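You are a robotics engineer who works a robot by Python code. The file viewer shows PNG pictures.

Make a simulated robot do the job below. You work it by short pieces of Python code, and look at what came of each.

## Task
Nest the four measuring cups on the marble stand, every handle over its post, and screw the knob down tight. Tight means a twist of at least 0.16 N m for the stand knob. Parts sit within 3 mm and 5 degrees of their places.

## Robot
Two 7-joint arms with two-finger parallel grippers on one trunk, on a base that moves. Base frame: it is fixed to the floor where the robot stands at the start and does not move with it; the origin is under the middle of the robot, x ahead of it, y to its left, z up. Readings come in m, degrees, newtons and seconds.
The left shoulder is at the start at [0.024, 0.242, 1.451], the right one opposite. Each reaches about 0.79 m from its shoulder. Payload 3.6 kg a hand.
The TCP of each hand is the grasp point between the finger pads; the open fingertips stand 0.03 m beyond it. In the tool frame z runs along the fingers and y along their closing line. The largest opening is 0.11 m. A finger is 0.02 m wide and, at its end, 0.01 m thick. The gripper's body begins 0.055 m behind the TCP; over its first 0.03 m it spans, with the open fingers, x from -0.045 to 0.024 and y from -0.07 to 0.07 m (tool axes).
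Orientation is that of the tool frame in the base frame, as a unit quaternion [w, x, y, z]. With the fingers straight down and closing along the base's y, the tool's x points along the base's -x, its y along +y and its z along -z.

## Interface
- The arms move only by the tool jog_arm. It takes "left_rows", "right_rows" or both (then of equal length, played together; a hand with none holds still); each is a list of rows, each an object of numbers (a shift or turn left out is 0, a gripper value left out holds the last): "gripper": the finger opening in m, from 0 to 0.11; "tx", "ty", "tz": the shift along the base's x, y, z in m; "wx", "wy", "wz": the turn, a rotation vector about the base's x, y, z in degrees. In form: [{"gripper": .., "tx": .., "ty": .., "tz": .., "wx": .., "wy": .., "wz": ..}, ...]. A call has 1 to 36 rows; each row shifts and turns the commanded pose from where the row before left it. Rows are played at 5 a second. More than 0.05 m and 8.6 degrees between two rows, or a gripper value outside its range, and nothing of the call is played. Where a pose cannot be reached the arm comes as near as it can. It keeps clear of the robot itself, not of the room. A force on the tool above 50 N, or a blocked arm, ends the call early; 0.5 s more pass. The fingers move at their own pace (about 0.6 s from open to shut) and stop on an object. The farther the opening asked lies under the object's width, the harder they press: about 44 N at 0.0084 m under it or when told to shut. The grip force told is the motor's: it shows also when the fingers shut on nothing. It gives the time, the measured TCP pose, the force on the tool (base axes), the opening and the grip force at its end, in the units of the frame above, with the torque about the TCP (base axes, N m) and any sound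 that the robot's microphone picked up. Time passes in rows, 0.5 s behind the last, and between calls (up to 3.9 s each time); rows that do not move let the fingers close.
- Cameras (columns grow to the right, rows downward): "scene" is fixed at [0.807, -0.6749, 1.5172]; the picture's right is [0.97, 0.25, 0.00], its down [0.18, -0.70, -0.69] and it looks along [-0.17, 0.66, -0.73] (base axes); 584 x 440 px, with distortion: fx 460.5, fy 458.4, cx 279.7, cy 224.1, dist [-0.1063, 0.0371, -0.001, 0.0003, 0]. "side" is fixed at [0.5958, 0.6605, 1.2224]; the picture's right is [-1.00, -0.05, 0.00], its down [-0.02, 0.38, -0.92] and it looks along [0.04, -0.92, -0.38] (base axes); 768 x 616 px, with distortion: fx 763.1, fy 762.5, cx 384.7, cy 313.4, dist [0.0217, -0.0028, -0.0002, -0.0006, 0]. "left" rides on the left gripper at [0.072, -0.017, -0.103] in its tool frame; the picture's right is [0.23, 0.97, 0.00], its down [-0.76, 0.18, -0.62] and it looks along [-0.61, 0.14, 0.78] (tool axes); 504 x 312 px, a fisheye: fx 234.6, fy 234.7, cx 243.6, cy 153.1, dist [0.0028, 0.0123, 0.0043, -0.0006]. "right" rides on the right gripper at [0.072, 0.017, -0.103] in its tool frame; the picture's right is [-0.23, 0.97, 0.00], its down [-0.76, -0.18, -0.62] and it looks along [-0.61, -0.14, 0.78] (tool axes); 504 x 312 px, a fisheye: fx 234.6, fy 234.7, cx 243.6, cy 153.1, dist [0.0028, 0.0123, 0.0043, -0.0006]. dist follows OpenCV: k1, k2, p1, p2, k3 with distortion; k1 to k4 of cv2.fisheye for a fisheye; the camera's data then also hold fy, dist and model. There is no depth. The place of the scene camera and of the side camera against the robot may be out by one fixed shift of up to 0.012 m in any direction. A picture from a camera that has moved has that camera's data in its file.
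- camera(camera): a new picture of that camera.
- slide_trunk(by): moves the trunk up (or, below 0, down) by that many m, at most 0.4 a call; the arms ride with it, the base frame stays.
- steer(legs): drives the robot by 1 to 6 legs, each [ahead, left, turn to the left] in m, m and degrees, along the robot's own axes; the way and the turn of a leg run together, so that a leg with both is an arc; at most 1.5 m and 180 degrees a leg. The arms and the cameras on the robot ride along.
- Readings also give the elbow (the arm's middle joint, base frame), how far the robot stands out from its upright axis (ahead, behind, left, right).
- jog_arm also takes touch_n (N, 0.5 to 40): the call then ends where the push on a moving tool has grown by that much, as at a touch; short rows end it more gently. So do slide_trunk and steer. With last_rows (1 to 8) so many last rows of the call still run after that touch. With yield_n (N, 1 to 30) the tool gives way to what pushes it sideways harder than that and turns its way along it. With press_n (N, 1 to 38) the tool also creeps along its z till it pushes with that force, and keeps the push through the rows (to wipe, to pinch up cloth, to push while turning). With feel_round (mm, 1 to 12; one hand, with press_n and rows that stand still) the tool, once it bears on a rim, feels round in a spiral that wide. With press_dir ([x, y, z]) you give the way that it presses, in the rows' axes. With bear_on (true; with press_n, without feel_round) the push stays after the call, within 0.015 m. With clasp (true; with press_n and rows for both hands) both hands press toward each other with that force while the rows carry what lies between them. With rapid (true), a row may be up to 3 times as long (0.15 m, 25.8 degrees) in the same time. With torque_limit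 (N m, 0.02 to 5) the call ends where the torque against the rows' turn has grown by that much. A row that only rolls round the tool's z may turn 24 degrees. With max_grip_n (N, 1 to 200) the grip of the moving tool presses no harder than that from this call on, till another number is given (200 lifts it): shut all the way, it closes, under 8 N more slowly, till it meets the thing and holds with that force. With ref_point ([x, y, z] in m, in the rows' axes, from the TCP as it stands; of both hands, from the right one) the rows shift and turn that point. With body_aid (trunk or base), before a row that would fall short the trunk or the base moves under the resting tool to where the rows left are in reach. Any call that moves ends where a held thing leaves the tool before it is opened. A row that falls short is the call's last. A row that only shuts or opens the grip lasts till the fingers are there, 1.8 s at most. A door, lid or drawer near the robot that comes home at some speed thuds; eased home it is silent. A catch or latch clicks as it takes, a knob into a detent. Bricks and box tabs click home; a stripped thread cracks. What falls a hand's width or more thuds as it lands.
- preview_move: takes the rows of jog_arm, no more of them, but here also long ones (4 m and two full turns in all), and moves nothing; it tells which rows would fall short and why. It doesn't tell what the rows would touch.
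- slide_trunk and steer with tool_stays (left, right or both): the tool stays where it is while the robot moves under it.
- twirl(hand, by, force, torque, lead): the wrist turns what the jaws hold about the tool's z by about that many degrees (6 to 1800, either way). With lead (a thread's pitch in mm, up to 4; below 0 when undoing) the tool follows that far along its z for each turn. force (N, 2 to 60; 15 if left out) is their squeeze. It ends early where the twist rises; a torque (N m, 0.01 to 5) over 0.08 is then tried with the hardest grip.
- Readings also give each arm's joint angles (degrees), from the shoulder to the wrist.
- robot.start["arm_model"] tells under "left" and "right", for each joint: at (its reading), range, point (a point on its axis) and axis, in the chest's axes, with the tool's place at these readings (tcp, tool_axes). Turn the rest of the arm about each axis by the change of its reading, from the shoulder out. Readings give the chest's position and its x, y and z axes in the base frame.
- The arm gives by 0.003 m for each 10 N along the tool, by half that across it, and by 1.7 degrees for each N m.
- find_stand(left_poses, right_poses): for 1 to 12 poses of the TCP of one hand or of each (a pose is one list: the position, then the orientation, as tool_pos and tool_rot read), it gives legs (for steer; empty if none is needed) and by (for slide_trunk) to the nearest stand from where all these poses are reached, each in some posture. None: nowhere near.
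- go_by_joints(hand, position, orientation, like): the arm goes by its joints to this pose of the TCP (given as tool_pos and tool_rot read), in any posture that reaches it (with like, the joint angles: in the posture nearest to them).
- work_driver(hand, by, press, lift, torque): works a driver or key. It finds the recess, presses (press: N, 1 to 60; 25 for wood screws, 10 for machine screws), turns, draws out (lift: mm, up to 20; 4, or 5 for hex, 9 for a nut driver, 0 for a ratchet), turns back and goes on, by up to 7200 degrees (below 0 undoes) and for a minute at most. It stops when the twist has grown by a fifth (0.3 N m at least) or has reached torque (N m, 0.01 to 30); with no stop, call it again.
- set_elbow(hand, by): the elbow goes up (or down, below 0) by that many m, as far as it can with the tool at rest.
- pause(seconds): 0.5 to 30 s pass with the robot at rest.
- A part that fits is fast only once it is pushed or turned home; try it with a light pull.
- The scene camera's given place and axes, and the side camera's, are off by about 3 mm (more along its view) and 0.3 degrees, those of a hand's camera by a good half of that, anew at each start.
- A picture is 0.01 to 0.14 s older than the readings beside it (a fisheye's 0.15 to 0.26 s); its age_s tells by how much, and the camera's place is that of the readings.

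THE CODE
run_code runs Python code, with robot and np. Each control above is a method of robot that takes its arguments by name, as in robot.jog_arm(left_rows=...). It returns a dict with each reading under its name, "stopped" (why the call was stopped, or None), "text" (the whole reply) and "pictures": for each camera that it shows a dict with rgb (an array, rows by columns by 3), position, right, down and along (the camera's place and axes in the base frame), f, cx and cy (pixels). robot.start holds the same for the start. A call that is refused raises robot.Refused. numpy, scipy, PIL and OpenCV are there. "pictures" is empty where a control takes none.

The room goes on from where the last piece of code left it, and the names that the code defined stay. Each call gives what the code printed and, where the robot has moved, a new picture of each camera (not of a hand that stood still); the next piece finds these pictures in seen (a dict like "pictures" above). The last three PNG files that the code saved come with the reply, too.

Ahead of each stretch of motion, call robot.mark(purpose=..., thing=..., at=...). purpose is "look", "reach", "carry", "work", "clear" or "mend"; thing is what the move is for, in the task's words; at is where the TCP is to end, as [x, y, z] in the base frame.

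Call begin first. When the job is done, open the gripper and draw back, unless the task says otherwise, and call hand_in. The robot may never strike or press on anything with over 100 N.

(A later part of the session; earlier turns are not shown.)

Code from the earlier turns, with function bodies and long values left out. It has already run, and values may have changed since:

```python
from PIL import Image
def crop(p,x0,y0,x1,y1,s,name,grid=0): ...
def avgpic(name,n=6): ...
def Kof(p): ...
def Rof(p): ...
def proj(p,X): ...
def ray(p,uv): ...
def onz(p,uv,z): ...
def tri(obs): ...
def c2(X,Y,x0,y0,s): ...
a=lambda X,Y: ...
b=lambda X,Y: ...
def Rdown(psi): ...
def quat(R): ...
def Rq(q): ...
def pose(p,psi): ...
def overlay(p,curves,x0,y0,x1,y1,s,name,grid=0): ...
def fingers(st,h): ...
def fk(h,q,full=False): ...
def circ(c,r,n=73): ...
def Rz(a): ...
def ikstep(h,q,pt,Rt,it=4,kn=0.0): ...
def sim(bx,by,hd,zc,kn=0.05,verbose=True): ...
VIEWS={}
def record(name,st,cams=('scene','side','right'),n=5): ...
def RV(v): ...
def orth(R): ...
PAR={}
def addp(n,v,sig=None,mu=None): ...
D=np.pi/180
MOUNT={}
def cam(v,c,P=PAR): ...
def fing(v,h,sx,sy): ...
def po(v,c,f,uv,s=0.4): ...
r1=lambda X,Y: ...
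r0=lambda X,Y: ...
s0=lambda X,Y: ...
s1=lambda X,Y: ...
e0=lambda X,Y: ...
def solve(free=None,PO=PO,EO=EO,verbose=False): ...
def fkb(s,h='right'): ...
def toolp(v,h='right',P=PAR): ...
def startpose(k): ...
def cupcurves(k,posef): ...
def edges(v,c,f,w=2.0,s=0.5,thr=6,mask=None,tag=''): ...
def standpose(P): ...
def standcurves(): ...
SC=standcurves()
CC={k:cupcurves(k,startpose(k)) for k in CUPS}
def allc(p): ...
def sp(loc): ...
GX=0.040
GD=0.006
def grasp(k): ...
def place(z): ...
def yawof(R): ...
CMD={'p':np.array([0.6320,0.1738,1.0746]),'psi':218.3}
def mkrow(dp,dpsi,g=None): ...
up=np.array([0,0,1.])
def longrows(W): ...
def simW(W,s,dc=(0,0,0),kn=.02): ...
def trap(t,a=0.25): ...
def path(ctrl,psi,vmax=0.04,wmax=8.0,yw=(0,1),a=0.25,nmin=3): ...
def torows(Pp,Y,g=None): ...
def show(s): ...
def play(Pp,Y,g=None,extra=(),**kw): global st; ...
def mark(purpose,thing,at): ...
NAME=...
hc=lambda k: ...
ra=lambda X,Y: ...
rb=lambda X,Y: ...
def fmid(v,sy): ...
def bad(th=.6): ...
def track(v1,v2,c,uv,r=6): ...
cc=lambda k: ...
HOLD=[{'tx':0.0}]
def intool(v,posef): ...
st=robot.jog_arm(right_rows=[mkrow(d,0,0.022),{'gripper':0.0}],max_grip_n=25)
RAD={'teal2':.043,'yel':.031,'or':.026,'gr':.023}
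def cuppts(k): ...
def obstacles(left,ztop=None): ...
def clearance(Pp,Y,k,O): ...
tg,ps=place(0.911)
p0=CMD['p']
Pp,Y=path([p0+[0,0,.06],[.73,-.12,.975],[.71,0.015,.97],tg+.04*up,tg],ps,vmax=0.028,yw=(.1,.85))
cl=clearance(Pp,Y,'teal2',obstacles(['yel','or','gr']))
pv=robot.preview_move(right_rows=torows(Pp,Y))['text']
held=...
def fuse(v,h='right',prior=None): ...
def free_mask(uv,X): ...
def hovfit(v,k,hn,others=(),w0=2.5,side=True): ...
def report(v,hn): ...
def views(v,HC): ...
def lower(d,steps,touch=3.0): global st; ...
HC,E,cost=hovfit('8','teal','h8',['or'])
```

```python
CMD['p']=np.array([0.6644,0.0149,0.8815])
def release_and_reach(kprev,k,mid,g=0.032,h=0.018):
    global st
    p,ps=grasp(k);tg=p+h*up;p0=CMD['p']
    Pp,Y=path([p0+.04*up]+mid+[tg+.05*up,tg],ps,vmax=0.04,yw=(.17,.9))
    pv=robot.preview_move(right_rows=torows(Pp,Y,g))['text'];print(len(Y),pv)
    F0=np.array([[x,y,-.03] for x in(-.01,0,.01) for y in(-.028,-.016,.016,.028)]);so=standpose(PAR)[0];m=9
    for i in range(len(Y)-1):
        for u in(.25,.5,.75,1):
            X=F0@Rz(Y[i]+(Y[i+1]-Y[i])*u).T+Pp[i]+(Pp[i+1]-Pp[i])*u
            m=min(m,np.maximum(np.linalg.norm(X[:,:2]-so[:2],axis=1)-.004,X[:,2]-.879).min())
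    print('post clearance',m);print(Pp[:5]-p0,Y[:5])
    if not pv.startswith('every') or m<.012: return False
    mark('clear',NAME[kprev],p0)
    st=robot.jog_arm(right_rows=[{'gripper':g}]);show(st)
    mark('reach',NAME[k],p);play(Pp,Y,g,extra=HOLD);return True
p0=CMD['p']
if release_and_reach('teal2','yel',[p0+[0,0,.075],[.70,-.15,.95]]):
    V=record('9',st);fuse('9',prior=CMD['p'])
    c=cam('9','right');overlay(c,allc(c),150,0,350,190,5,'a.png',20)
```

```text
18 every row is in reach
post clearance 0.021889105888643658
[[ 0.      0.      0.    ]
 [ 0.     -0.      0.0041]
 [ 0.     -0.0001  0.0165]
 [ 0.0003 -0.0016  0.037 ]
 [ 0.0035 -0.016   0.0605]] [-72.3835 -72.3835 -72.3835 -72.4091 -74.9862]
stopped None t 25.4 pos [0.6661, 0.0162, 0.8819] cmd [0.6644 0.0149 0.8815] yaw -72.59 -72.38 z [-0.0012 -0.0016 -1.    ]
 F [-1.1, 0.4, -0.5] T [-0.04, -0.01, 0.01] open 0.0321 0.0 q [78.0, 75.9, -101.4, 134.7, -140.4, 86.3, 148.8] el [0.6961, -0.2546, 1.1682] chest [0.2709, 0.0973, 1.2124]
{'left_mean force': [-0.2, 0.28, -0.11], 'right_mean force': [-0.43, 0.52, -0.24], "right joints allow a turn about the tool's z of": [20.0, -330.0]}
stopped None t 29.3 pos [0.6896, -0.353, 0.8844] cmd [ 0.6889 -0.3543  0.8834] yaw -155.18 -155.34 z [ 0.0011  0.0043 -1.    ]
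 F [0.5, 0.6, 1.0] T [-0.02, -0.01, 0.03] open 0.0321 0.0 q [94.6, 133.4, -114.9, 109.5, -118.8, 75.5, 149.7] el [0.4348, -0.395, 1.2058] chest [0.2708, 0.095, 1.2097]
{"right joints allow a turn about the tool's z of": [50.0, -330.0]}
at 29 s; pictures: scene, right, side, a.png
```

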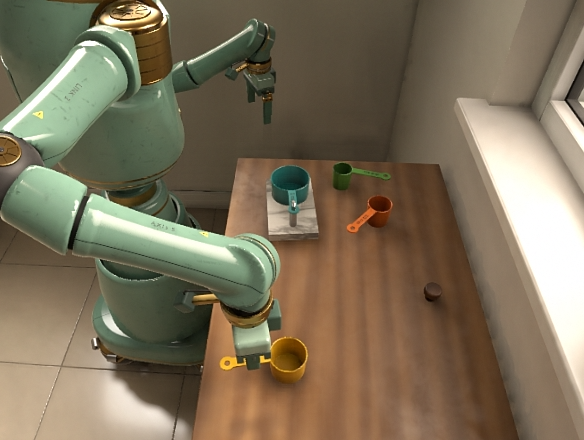

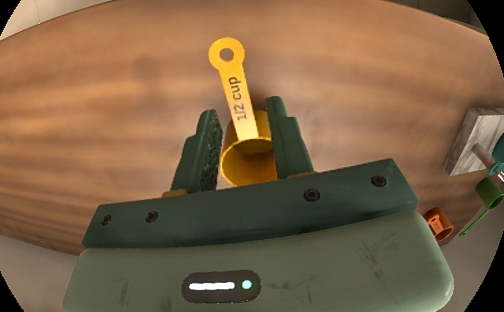

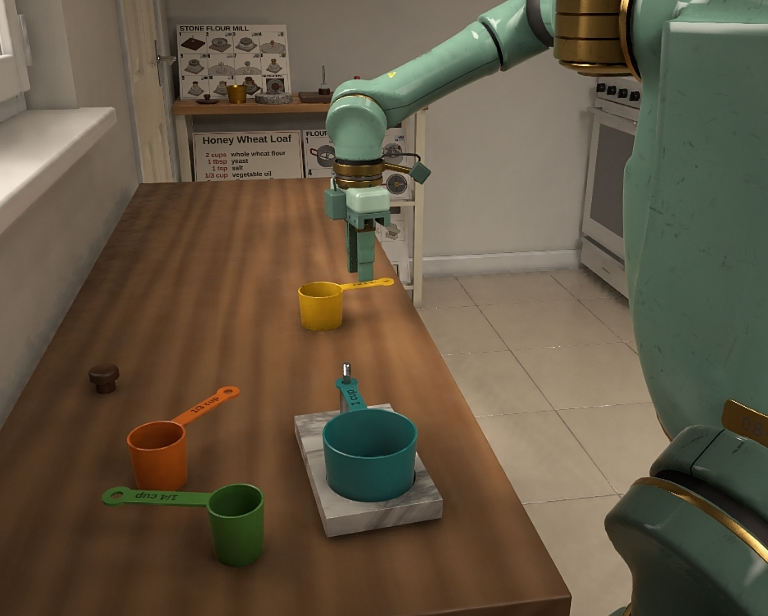

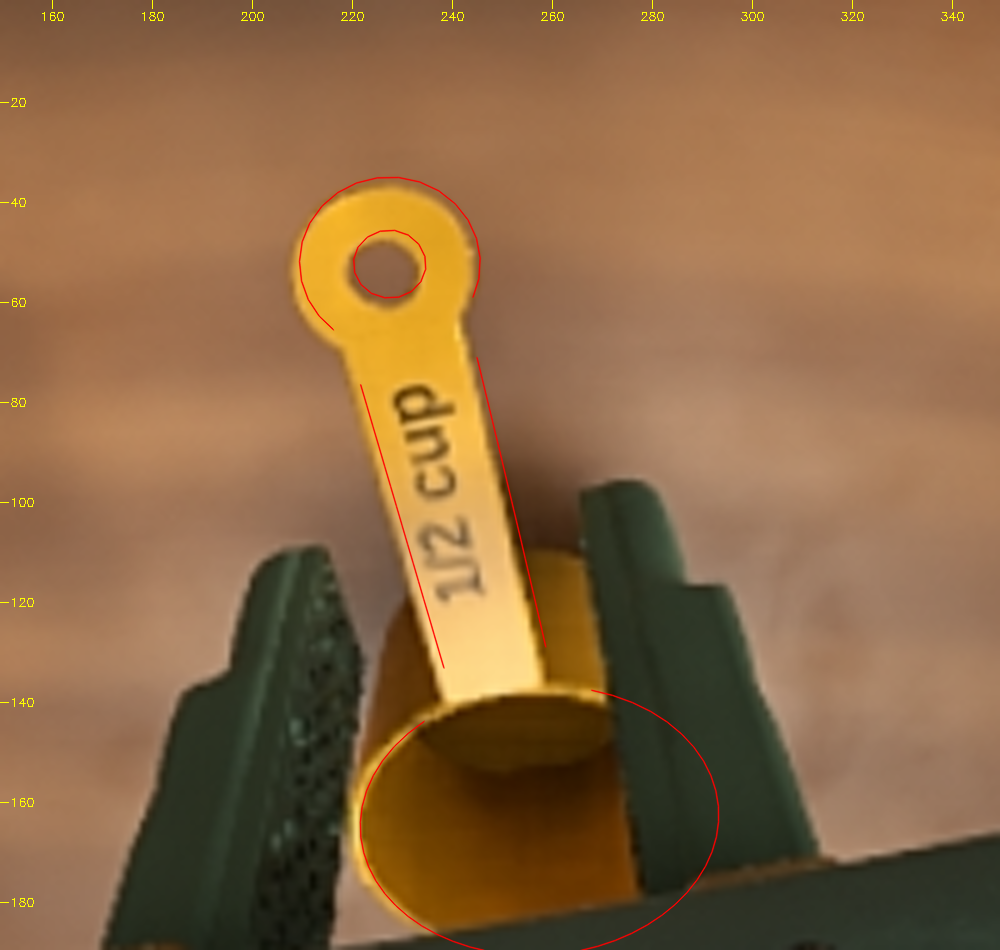

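```python
def prefit(v,k):
    for w in(2.5,1.2):
        E=[edges(v,'right',f,w=w,s=.5,tag=k+f.kind,mask=lambda uv,X:uv[:,1]<125) for f in CC[k][1:]]
        SG,cost=solve(['n'+v+'right'],PO=[],EO=E)
    print('cost',cost,sum(len(e[3]) for e in E),intool(v,startpose(k)),toolp(v)[0],CMD)
    return cost
def gripit(v,k,gd=0.0052):
    global st
    tp,tR=toolp(v);CMD['p']=tp.copy();p,ps=grasp(k);p=p+(GD-gd)*up;d=p-tp;dps=((ps-yawof(tR)+180)%360-180)
    print('move',d,dps)
    rows=[mkrow([d[0]*.5,d[1]*.5,d[2]*.3],dps*.5),mkrow([d[0]*.5,d[1]*.5,d[2]*.45],dps*.5,.028),mkrow([0,0,d[2]*.25],0,0.024),{'tx':0.0},{'gripper':0.0}]
    mark('reach',NAME[k],p)
    st=robot.jog_arm(right_rows=rows,max_grip_n=25);CMD['p']=p;CMD['psi']=ps;show(st)
if prefit('9','yel')<40:
    gripit('9','yel');V=record('10',st);fuse('10',prior=CMD['p'])
    addp('h10',[0.040,0,0.0248,0,0,0],[.001,.0005,.001,.01,.02,.01])
    HC=cupcurves('yel',held('10','h10'))
    for w in(2,1.2):
        E=[edges('10','right',f,w=w,s=.5,mask=lambda uv,X:uv[:,1]<97) for f in HC[1:]];SG,cost=solve(['h10'],PO=[],EO=E)
    print(cost,PAR['h10'])
    c=cam('10','right');overlay(c,[f(PAR,c) for f in HC],150,0,350,190,4,'a.png',20)
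def seat(z): return lambda P:(standpose(P)[0]+[0,0,z],standpose(P)[1])
TC=cupcurves('teal',seat(0.0455))
c=cam('9','side');overlay(c,[f(PAR,c) for f in TC],300,350,440,510,7,'b.png',10)
c=cam('9','scene');overlay(c,[f(PAR,c) for f in TC],265,160,320,230,12,'c.png',10)
```

```text
cost 9.818948784232164 64 (array([ 0.0395, -0.0014,  0.0424]), np.float64(-0.22830858097654527)) [ 0.6878 -0.3532  0.8839] {'p': array([ 0.6889, -0.3543,  0.8834]), 'psi': -155.34038108786683}
move [ 0.0012 -0.0011 -0.0177] -0.22830858097654527
stopped None t 31.2 pos [0.6923, -0.3544, 0.8675] cmd [ 0.6889 -0.3543  0.8662] yaw -155.51 -155.34 z [-0.0043  0.0011 -1.    ]
 F [0.7, -0.1, 0.0] T [-0.02, 0.03, 0.0] open 0.0149 26.3 q [96.4, 131.9, -118.6, 107.4, -119.1, 73.1, 150.9] el [0.4425, -0.3945, 1.1965] chest [0.2709, 0.0949, 1.2097]
{'left_mean force': [0.02, -0.16, -0.06], 'right_mean force': [0.07, -0.09, -0.09], "right joints allow a turn about the tool's z of": [50.0, -330.0]}
7.97608952785243 [ 0.0411  0.0004  0.0244  0.0011  0.0014 -0.0055]
at 31 s; pictures: scene, right, side, a.png, b.png, c.png
```

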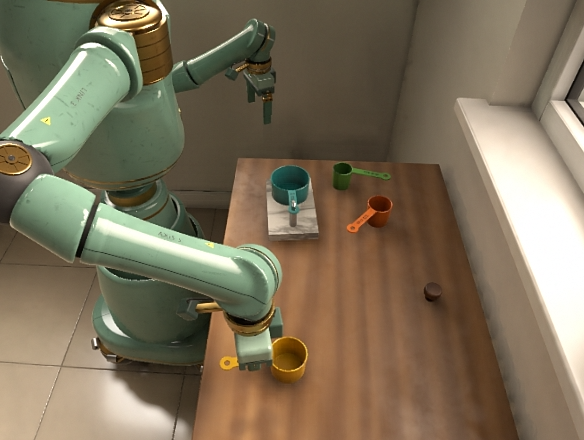

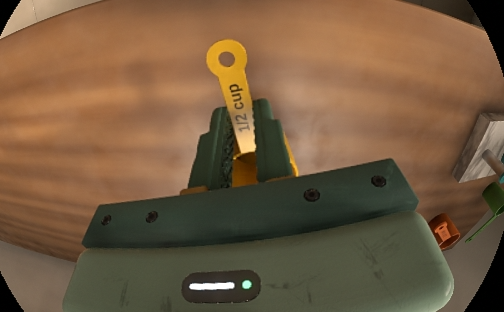

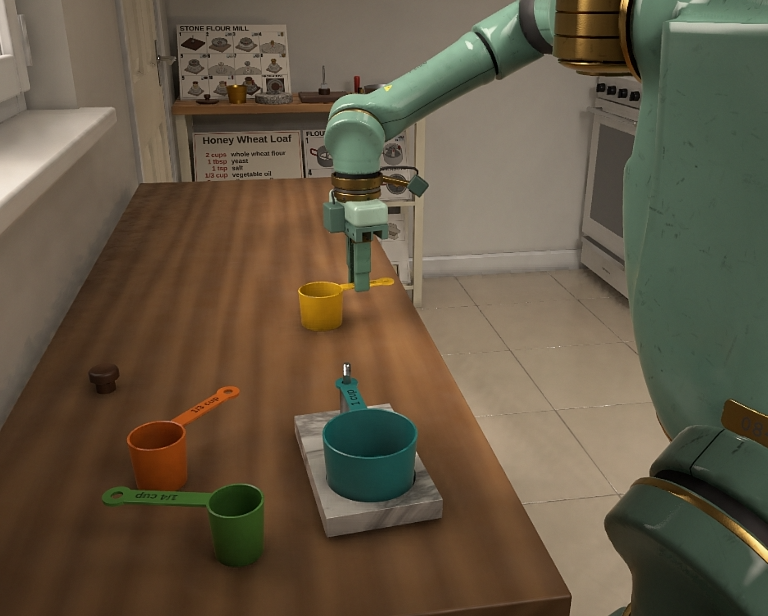

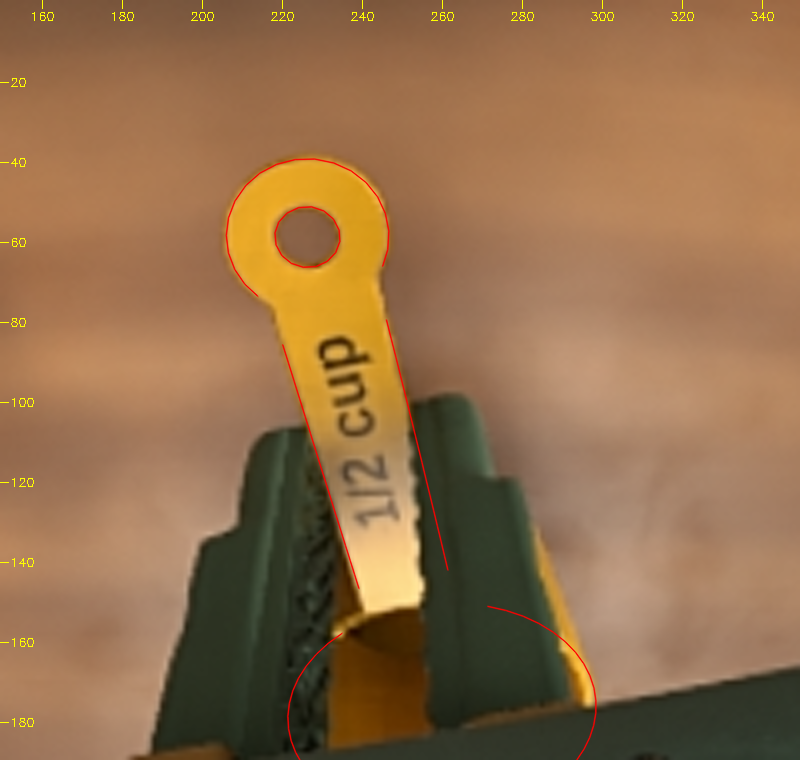

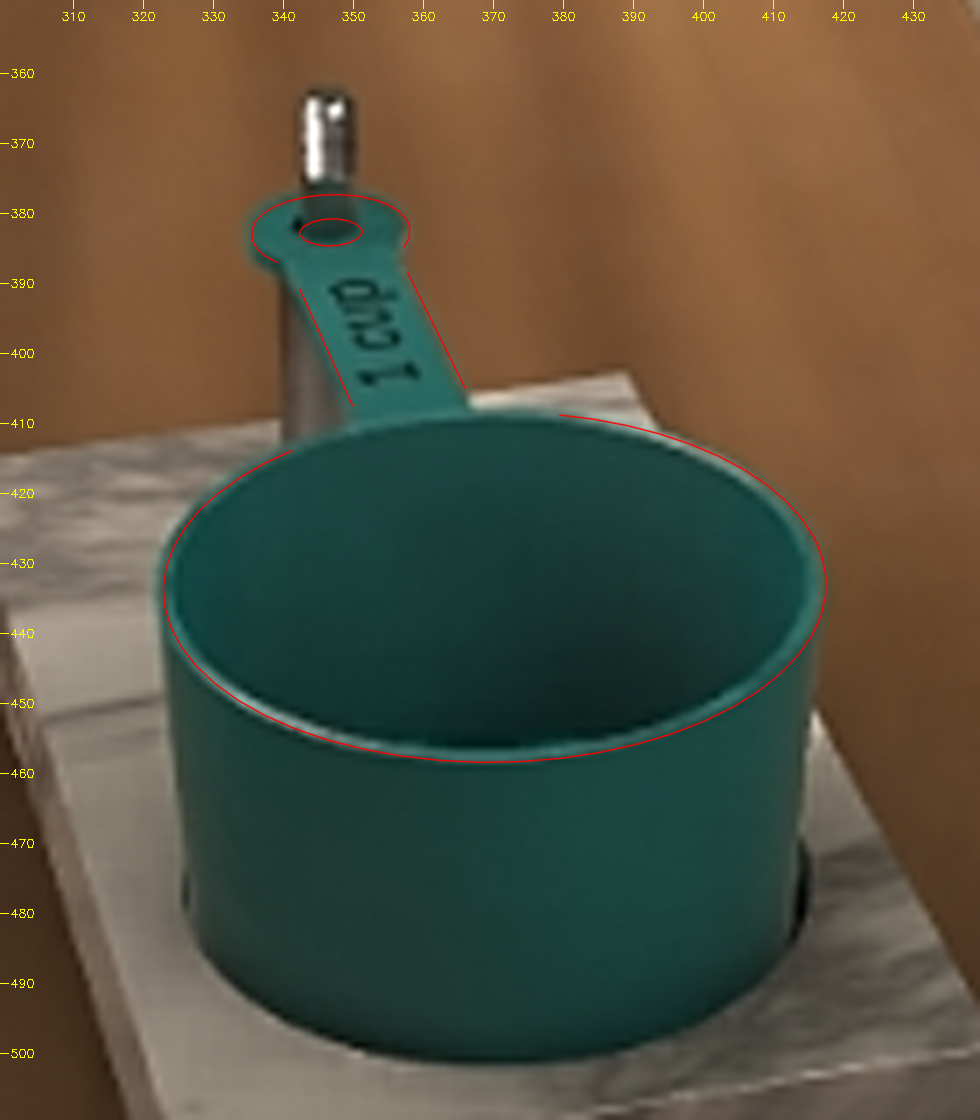

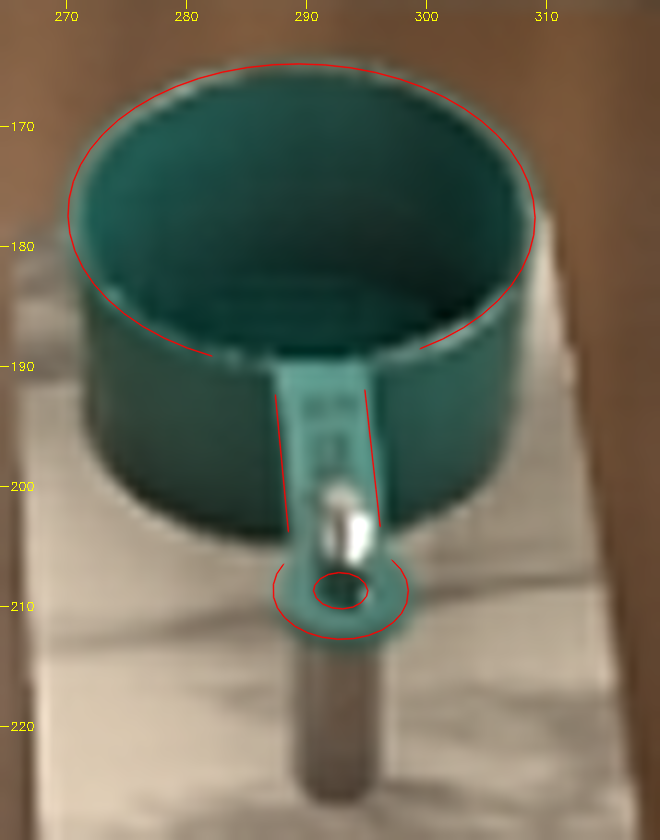

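```python
def ringclear(Pp,Y,k,rings):
    so,sR=standpose(PAR);c=(so+sR@[-.098,0,0])[:2];X0=cuppts(k)+[GX,0,-.024]
    X0=X0[X0[:,2]<-.06];X0[:,:2]=(X0[:,:2]-[GX-.098,0])*(RAD[k]-.0025)/RAD[k]+[GX-.098,0]
    out=[]
    for r,z in rings:
        m=9
        for i in range(len(Y)-1):
            for u in(0.25,.5,.75,1):
                X=X0@Rz(Y[i]+(Y[i+1]-Y[i])*u).T+Pp[i]+(Pp[i+1]-Pp[i])*u
                m=min(m,np.hypot(np.linalg.norm(X[:,:2]-c,axis=1)-r,np.maximum(X[:,2]-z,0)).min())
        out.append(round(float(m),4))
    return out
def hover_target(hn,z):
    so,sR=standpose(PAR);ps=PAR['stand'][3]/D+PAR[hn][5]/D
    t=so-Rdown(ps)@PAR[hn][:3];t[2]=z;return t,ps
CMD['p']=CMD['p']+[0.0006,-0.0008,-0.0003]
tg,ps=hover_target('h10',0.9115);p0=CMD['p']
Pp,Y=path([p0+[0,0,.05],[.70,-.27,.985],[tg[0]+.02,tg[1]-.06,.985],[tg[0],tg[1],.975],[tg[0],tg[1],.95],tg+.02*up,tg],ps,vmax=0.034,yw=(.08,.7),a=.33);print(len(Y));print((Pp-tg)[-9:])
cl=clearance(Pp[:-3],Y[:-3],'yel',obstacles(['or','gr']));rc=ringclear(Pp,Y,'yel',[(.041,.858)]);print(min(cl.values()),rc)
pv=robot.preview_move(right_rows=torows(Pp,Y))['text'];print(pv)
if pv.startswith('every') and min(cl.values())>0.008 and rc[0]>0.008:
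    mark('carry',NAME['yel'],[tg[0],tg[1],0.888]);play(Pp,Y,extra=HOLD)
    V=record('11',st);fuse('11',prior=CMD['p']);addp('h11',PAR['h10'],[.001,.0005,.0005,.01,.02,.01])
    HC,E,cost=hovfit('11','yel','h11',['or']);print(cost,PAR['h11'],toolp('11')[0]);report('11','h11');views('11',HC)
```

```text
23
[[ 0.019  -0.0855  0.0718]
 [ 0.0141 -0.0533  0.07  ]
 [ 0.0079 -0.0248  0.0662]
 [ 0.0013 -0.0038  0.0557]
 [ 0.      0.      0.0362]
 [ 0.      0.      0.0203]
 [ 0.      0.      0.009 ]
 [ 0.      0.      0.0023]
 [ 0.      0.      0.    ]]
0.026 [0.0111]
every row is in reach
stopped None t 36.0 pos [0.6671, 0.0171, 0.9127] cmd [0.6644 0.0158 0.9115] yaw -72.85 -72.7 z [-0.0012 -0.0016 -1.    ]
 F [0.2, 0.9, 0.1] T [-0.04, 0.03, 0.01] open 0.0149 25.6 q [68.3, 77.6, -84.4, 137.4, -139.7, 95.2, 143.7] el [0.6847, -0.2632, 1.1637] chest [0.2705, 0.0952, 1.2113]
{"right joints allow a turn about the tool's z of": [30.0, -320.0]}
17.79482185740452 [ 0.0411  0.0003  0.0244  0.0002 -0.0084  0.0018] [0.6657 0.0157 0.9124]
hole-post (stand axes) [0.0006 0.0013 0.0759] bowl-recess [0.0006 0.0022 0.0765]
at 36 s; pictures: scene, right, side, a.png, b.png, c.png
```

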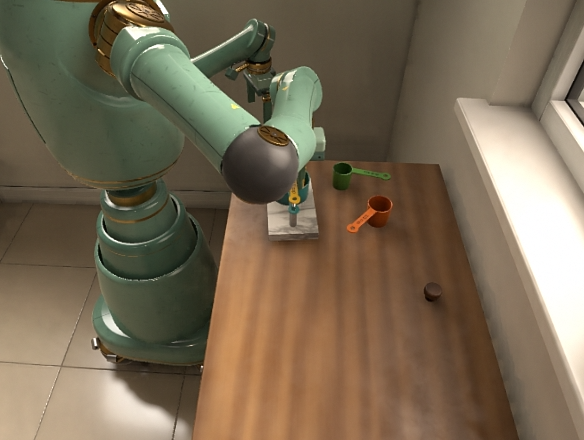

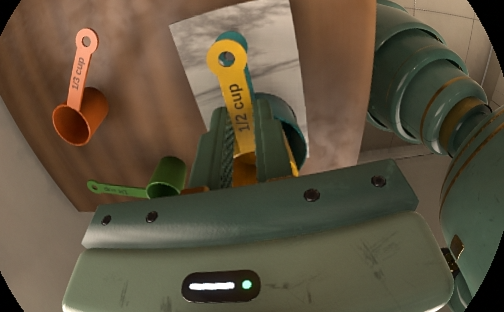

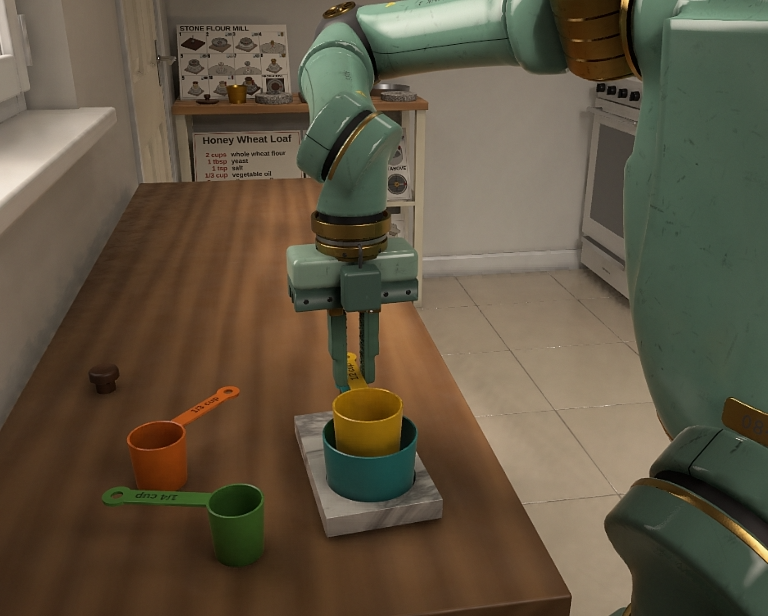

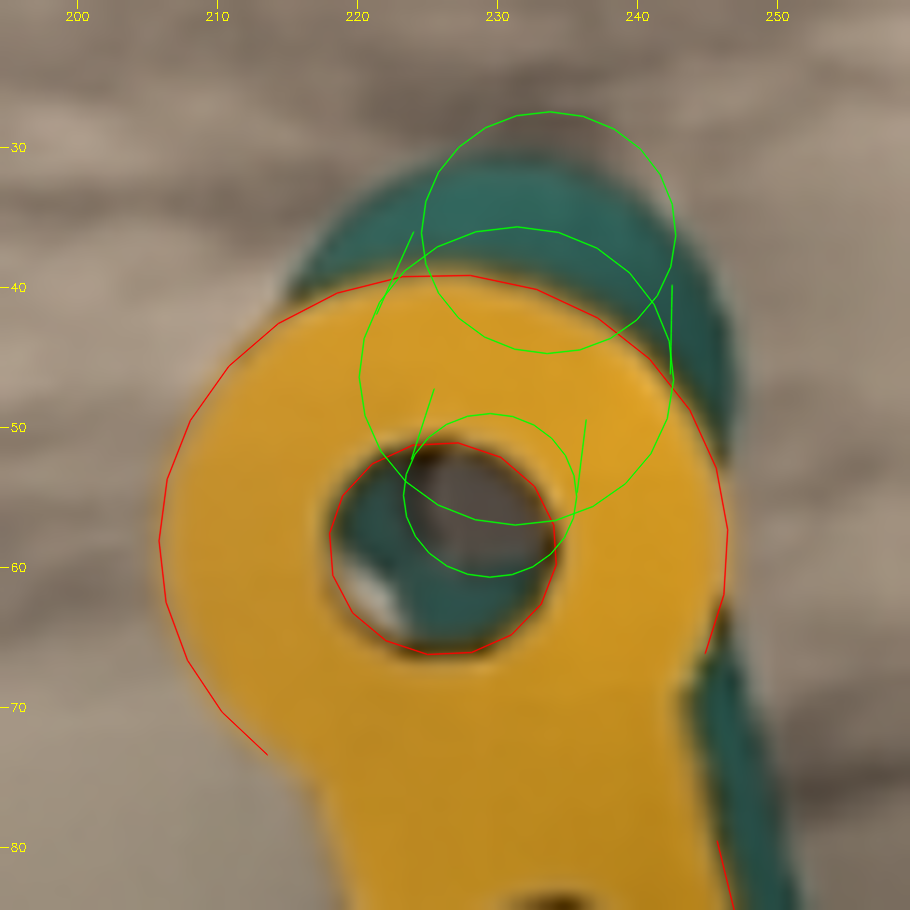

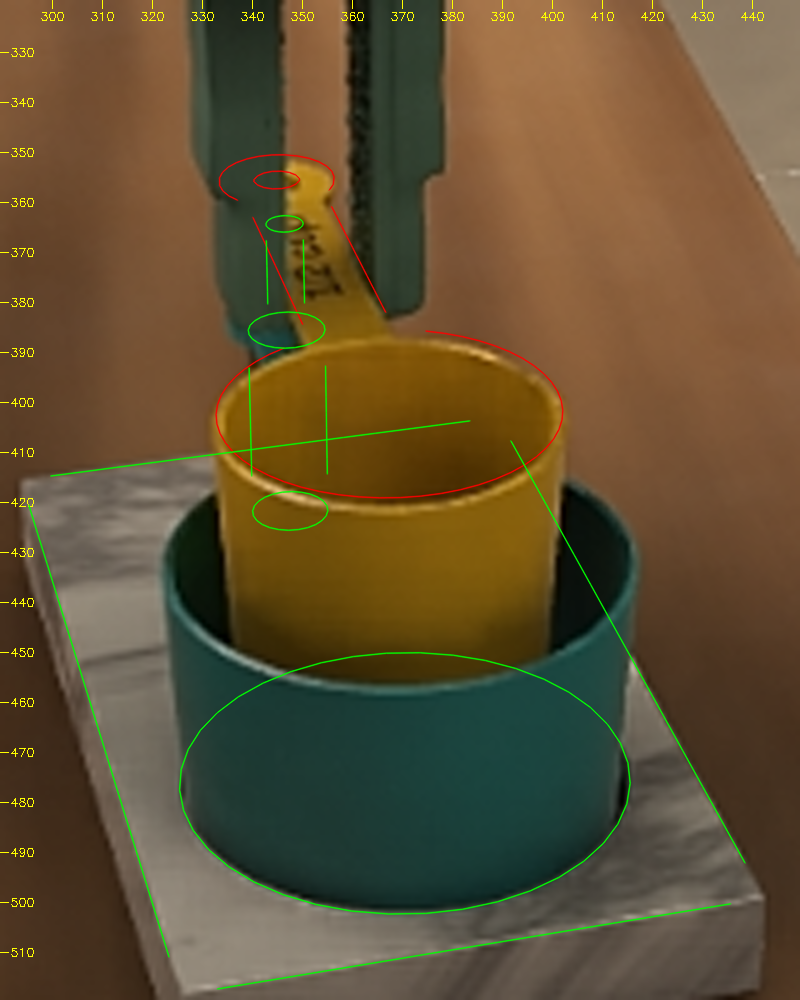

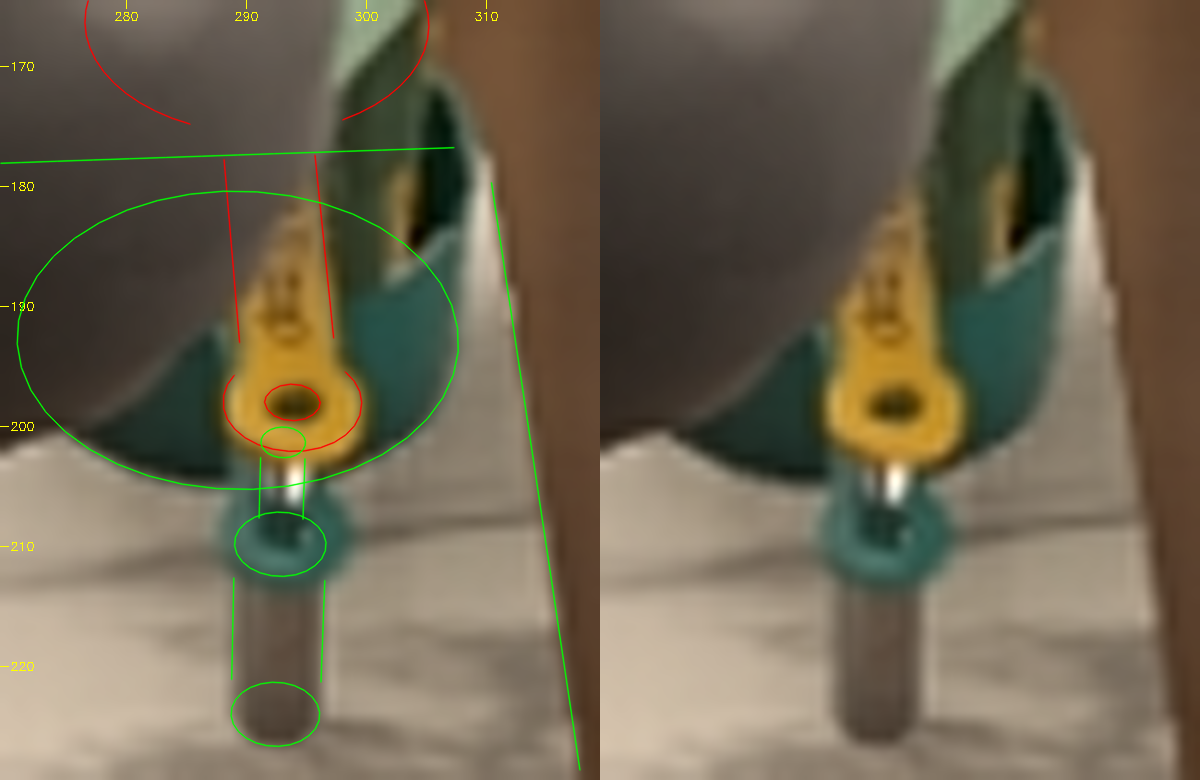

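```python
def corr(v,hn,bias=(0.0003,0.0004)):
    o,R=held(v,hn)(PAR);so,sR=standpose(PAR);e=sR.T@(o-so);dps=yawof(sR)-yawof(R)
    d=sR@np.array([-e[0]-bias[0],-e[1]-bias[1]-PAR[hn][0]*dps*D,0]);print('corr',d,dps);return d,dps
CMD['p']=toolp('11')[0].copy();CMD['p'][2]=0.912;CMD['psi']=yawof(toolp('11')[1])
d,dps=corr('11','h11')
mark('carry',NAME['yel'],CMD['p']+d+[0,0,-.0248])
lower([d[0],d[1],-0.0248,dps],[1.5,2.5,3.5,4,4,4,3,1.5,.8])
V=record('12',st);fuse('12',prior=CMD['p']);addp('h12',PAR['h11'],[.001,.0005,.0005,.01,.02,.01])
HC,E,cost=hovfit('12','yel','h12',['or']);print(cost,PAR['h12'],toolp('12')[0]);report('12','h12');views('12',HC)
```

```text
corr [-0.0022  0.0002  0.    ] 0.5529950455727004
stopped stopped in row 9 (right hand): the force on the tool changed by as much as was asked; the commanded pose now lies on the row's line, as far along as the tool got t 38.3 pos [0.6638, 0.0161, 0.8885] cmd [0.6635 0.0159 0.8872] yaw -72.18 -72.28 z [-0.0024 -0.0032 -1.    ]
 F [-1.6, -0.9, 1.8] T [-0.02, 0.01, -0.01] open 0.0149 26.1 q [68.5, 76.4, -89.6, 135.6, -141.7, 90.9, 145.9] el [0.6887, -0.2596, 1.1602] chest [0.2703, 0.0951, 1.2113]
{"right joints allow a turn about the tool's z of": [30.0, -330.0], 'stopped in row 9 (right hand)': "the force on the tool changed by as much as was asked; the commanded pose now lies on the row's line, as far along as the tool got"}
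21.99959597760632 [ 0.0413  0.0002  0.0245 -0.0006 -0.0045  0.002 ] [0.6634 0.0153 0.8895]
hole-post (stand axes) [ 0.0005 -0.0007  0.0528] bowl-recess [ 0.0005 -0.0006  0.053 ]
at 38 s; pictures: scene, right, side, a.png, b.png, c.png
```

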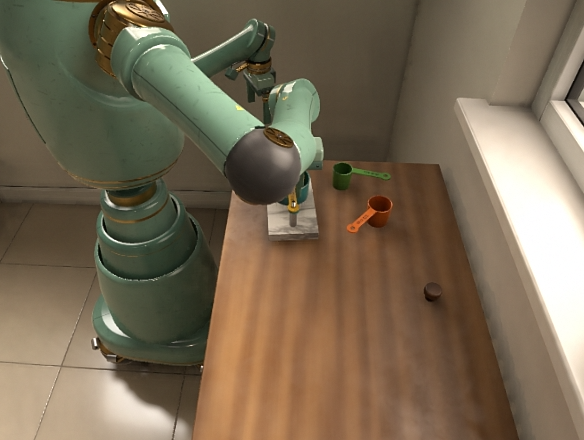

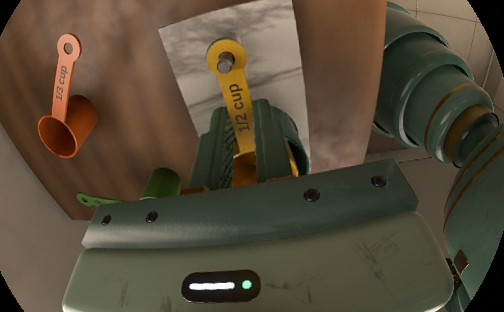

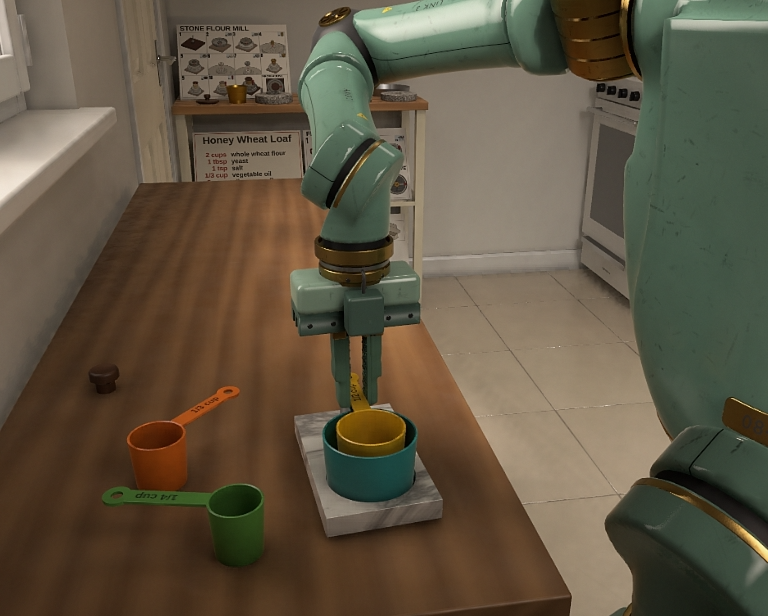

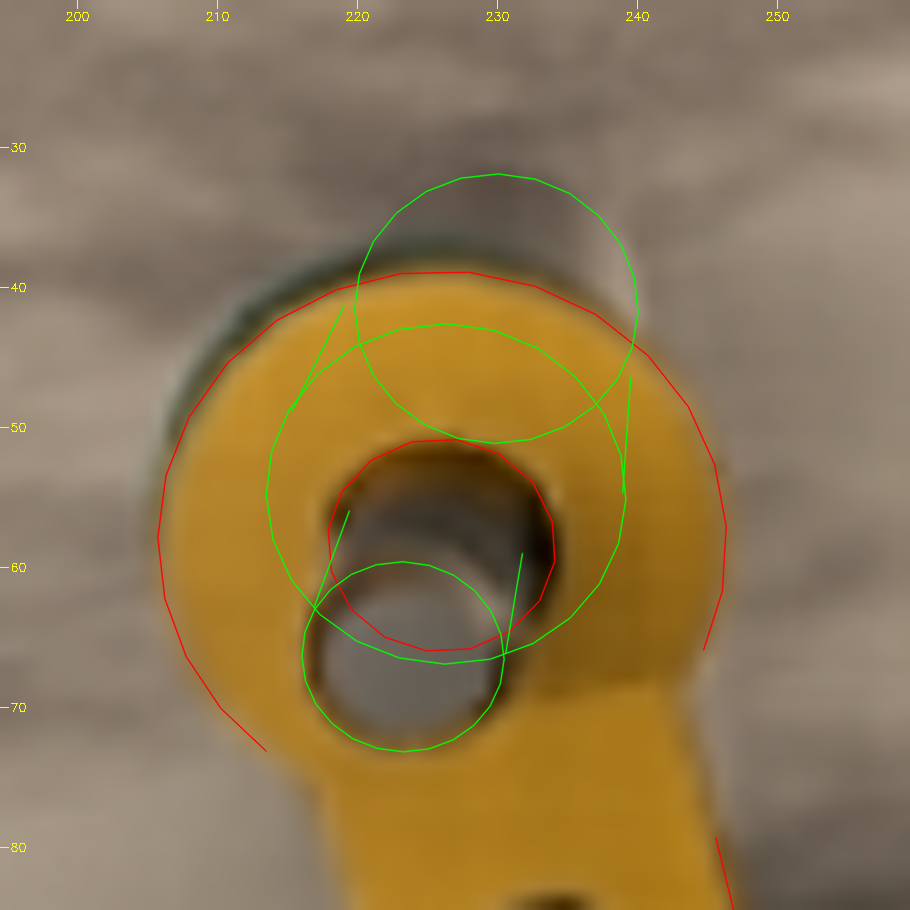

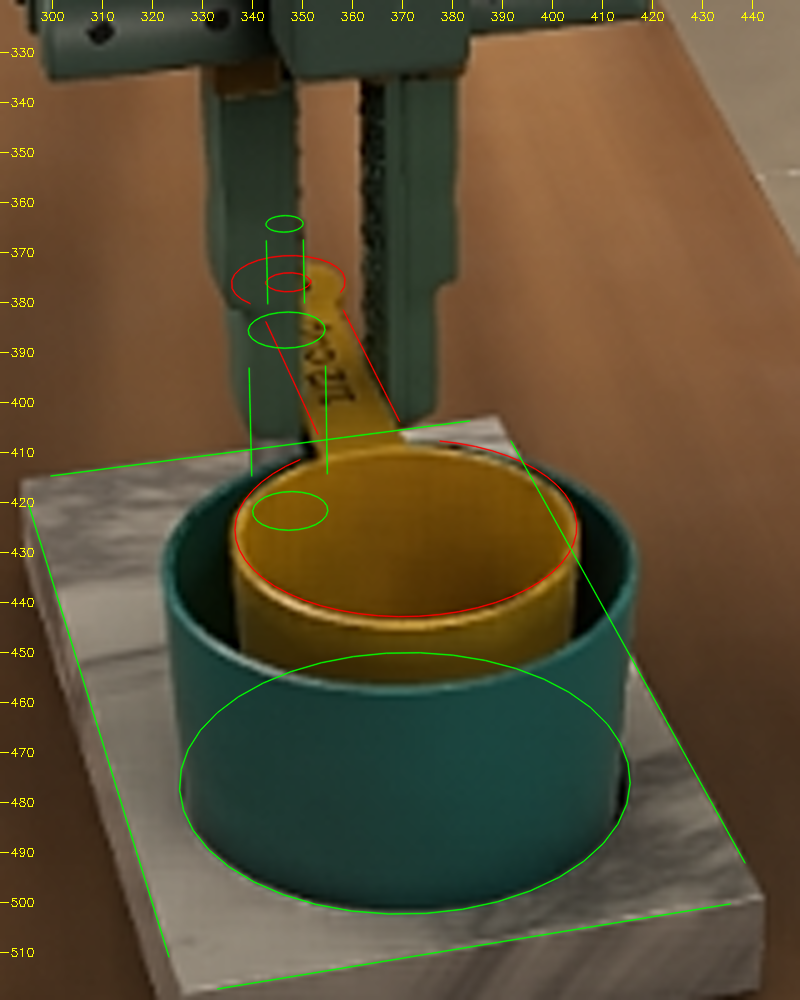

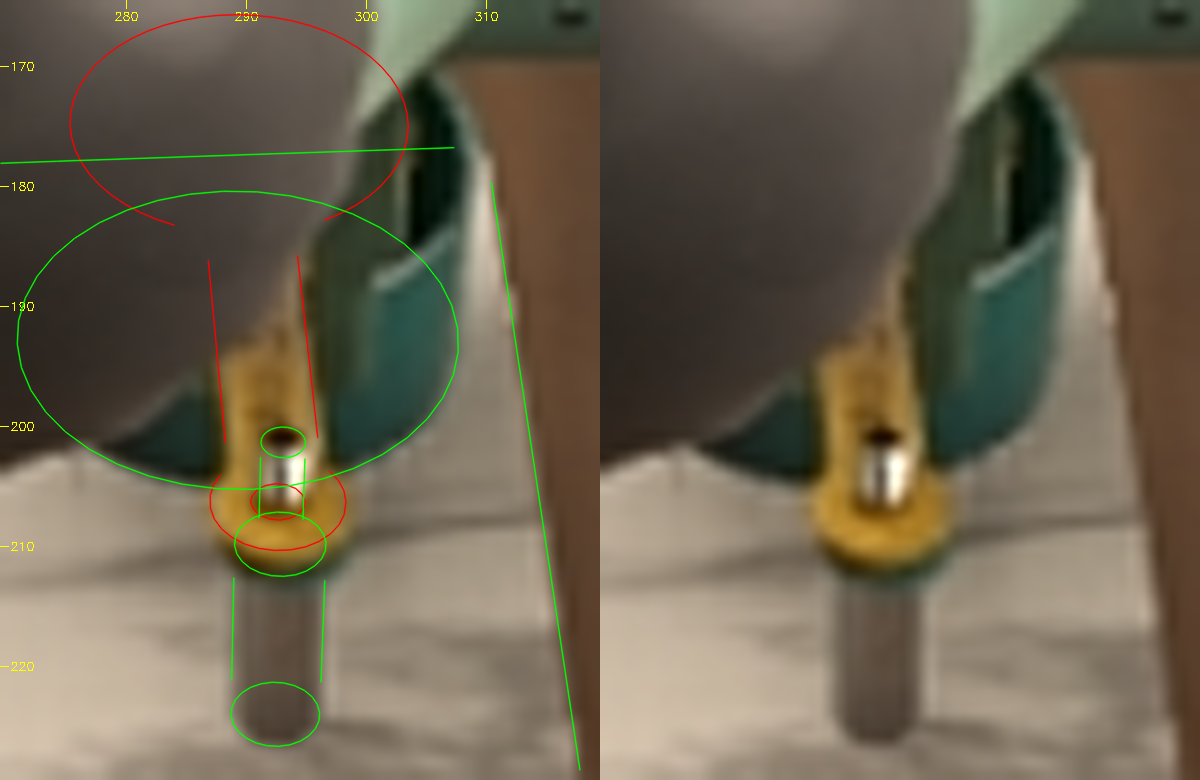

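```python
CMD['p']=np.array([0.6634,0.0155,0.8883]);p0=CMD['p']
if release_and_reach('yel','or',[p0+[0.03,0,.055]]):
    V=record('13',st);fuse('13',prior=CMD['p'])
    cost=prefit('13','or')
    c=cam('13','right');overlay(c,allc(c),150,0,350,190,4,'a.png',20)
    TC=cupcurves('yel',seat(0.0485))+cupcurves('teal',seat(0.0455))[:1]
    c=cam('13','side');overlay(c,[f(PAR,c) for f in TC],300,350,440,510,7,'b.png',10)
```

```text
11 every row is in reach
post clearance 0.022398367609389402
[[ 0.      0.      0.    ]
 [ 0.0001 -0.      0.0057]
 [ 0.0025 -0.      0.0228]
 [ 0.0192 -0.0006  0.0431]
 [ 0.0473 -0.0021  0.0485]] [-72.2821 -72.2821 -72.5882 -77.8857 -85.3323]
stopped None t 38.8 pos [0.6633, 0.016, 0.888] cmd [0.6634 0.0155 0.8883] yaw -72.18 -72.28 z [-0.0024 -0.0032 -1.    ]
 F [1.3, -0.9, 0.0] T [0.01, 0.02, -0.02] open 0.0318 0.1 q [68.4, 76.4, -89.6, 135.7, -141.8, 90.9, 146.1] el [0.6887, -0.2596, 1.1602] chest [0.2706, 0.0952, 1.2113]
{'left_mean force': [0.18, 0.21, -0.13], 'right_mean force': [-0.01, 0.09, 0.33], "right joints allow a turn about the tool's z of": [30.0, -330.0]}
stopped None t 41.3 pos [0.8189, 0.0061, 0.8861] cmd [0.8193 0.0053 0.8835] yaw -118.66 -118.49 z [-0.0052 -0.0031 -1.    ]
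 F [0.7, 0.7, 0.5] T [0.0, 0.02, 0.0] open 0.0318 0.0 q [68.0, 73.0, -79.5, 104.0, -129.1, 89.6, 162.4] el [0.6985, -0.2456, 1.1571] chest [0.2706, 0.0951, 1.2113]
{"right joints allow a turn about the tool's z of": [10.0, -340.0]}
cost 13.694354442086375 59 (array([ 0.0386, -0.0013,  0.0428]), np.float64(0.14435834295193217)) [0.8177 0.0048 0.8842] {'p': array([0.8193, 0.0053, 0.8835]), 'psi': -118.48823055832862}
at 41 s; pictures: scene, right, side, a.png, b.png
```

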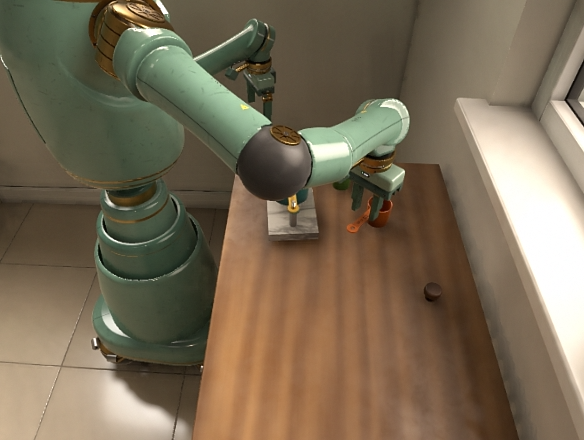

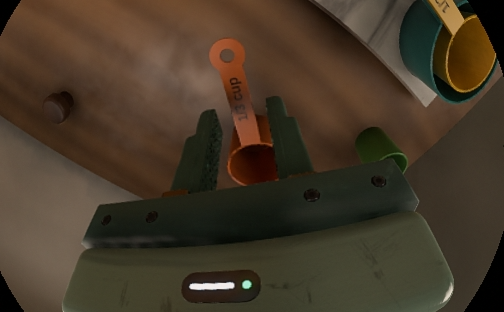

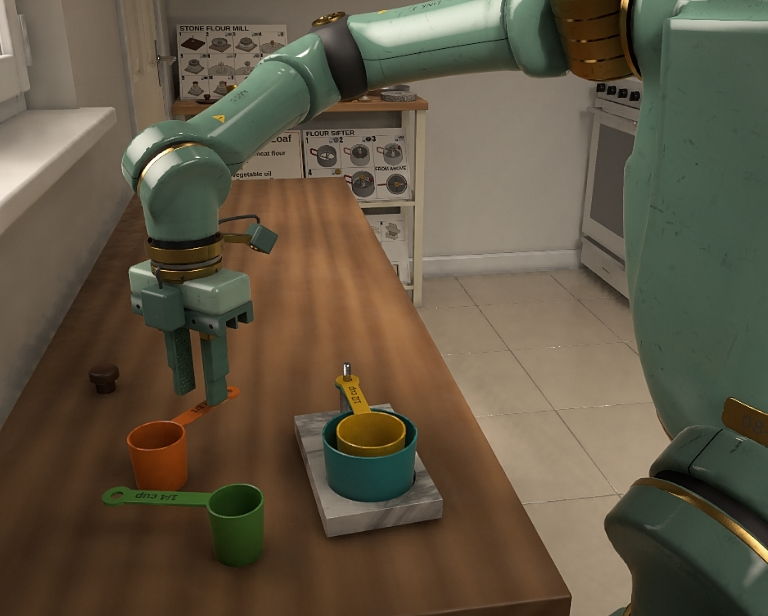

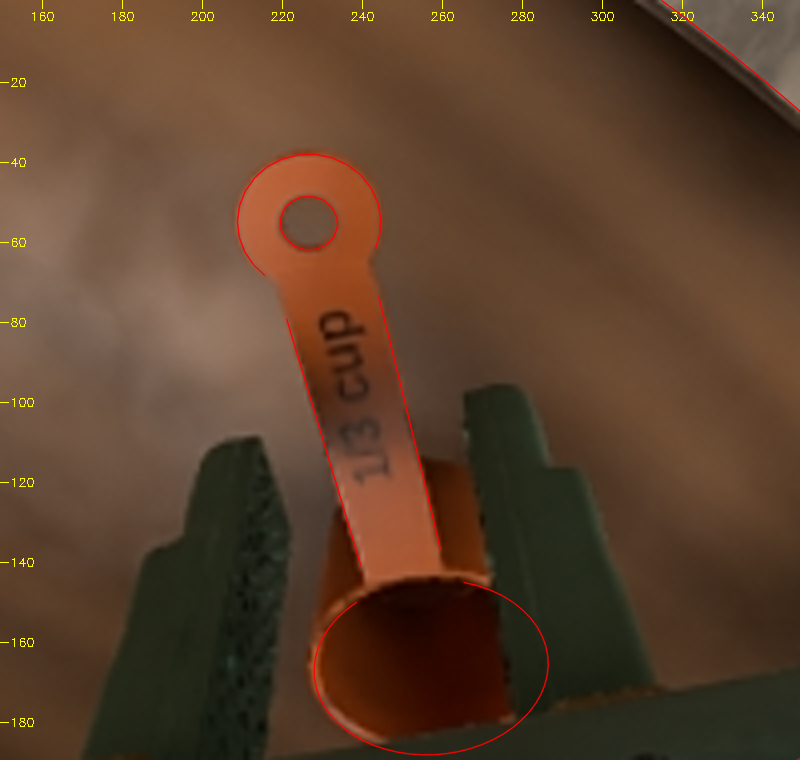

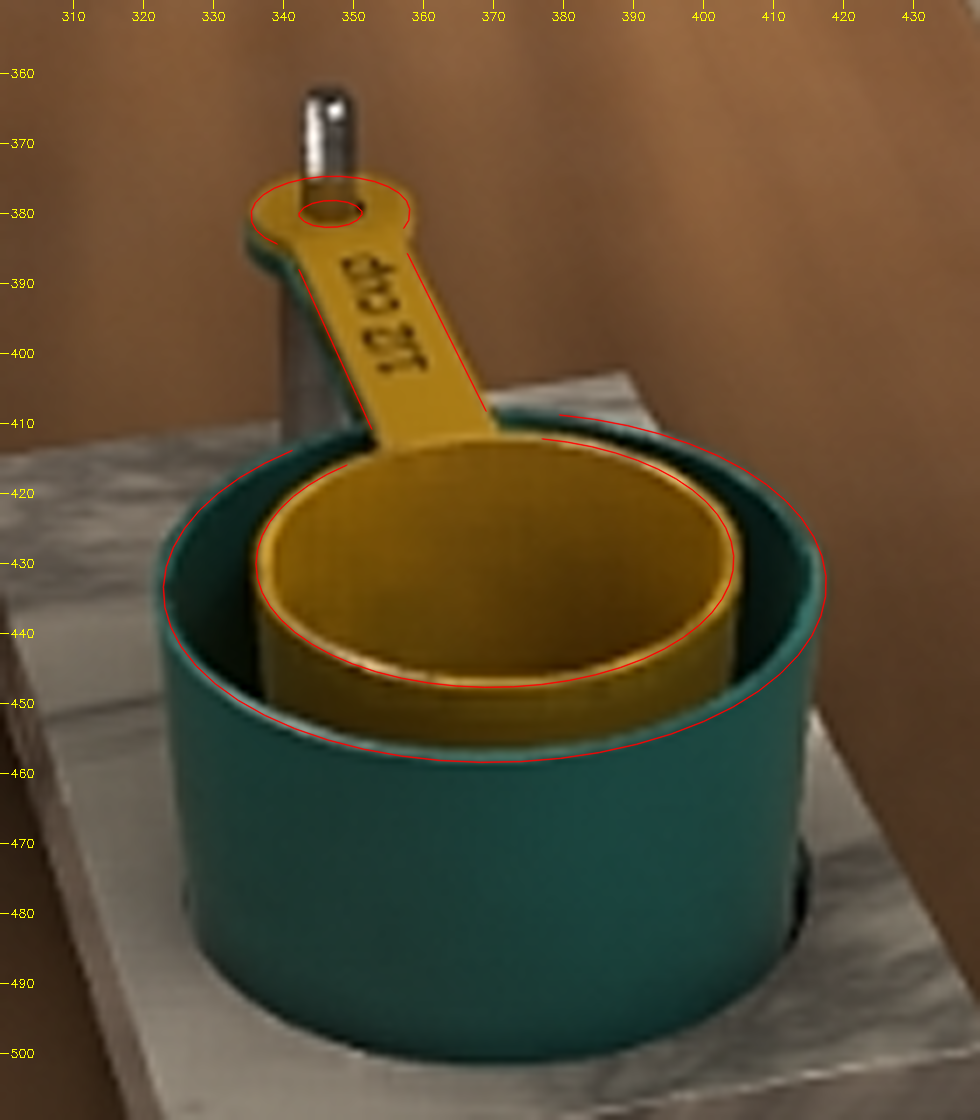

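```python
def aftergrip(v,k):
    V=record(v,st);fuse(v,prior=CMD['p']);hn='h'+v
    addp(hn,[0.040,0,0.0248,0,0,0],[.001,.0005,.001,.01,.02,.01])
    HC=cupcurves(k,held(v,hn))
    for w in(2.5,1.2):
        E=[edges(v,'right',f,w=w,s=.5,mask=lambda uv,X:uv[:,1]<97) for f in HC[1:]];SG,cost=solve([hn],PO=[],EO=E)
    print(cost,PAR[hn])
    c=cam(v,'right');overlay(c,[f(PAR,c) for f in HC],150,0,350,190,4,'a.png',20)
gripit('13','or');aftergrip('14','or')
```

```text
move [ 0.0016  0.0006 -0.0179] 0.14435834295193217
stopped None t 43.4 pos [0.8205, 0.0084, 0.867] cmd [0.8193 0.0053 0.8663] yaw -118.56 -118.49 z [ 0.001  -0.0017 -1.    ]
 F [-0.1, 0.0, 0.1] T [-0.03, 0.0, 0.0] open 0.0149 26.1 q [66.0, 71.5, -79.8, 102.1, -129.5, 87.1, 163.2] el [0.6986, -0.2386, 1.1491] chest [0.2706, 0.0952, 1.2113]
{'left_mean force': [-0.01, 0.12, -0.09], 'right_mean force': [0.05, 0.11, 0.14], "right joints allow a turn about the tool's z of": [10.0, -340.0]}
11.192695853634907 [ 0.0405  0.0003  0.0255 -0.0002 -0.002  -0.0105]
at 43 s; pictures: scene, right, side, a.png
```

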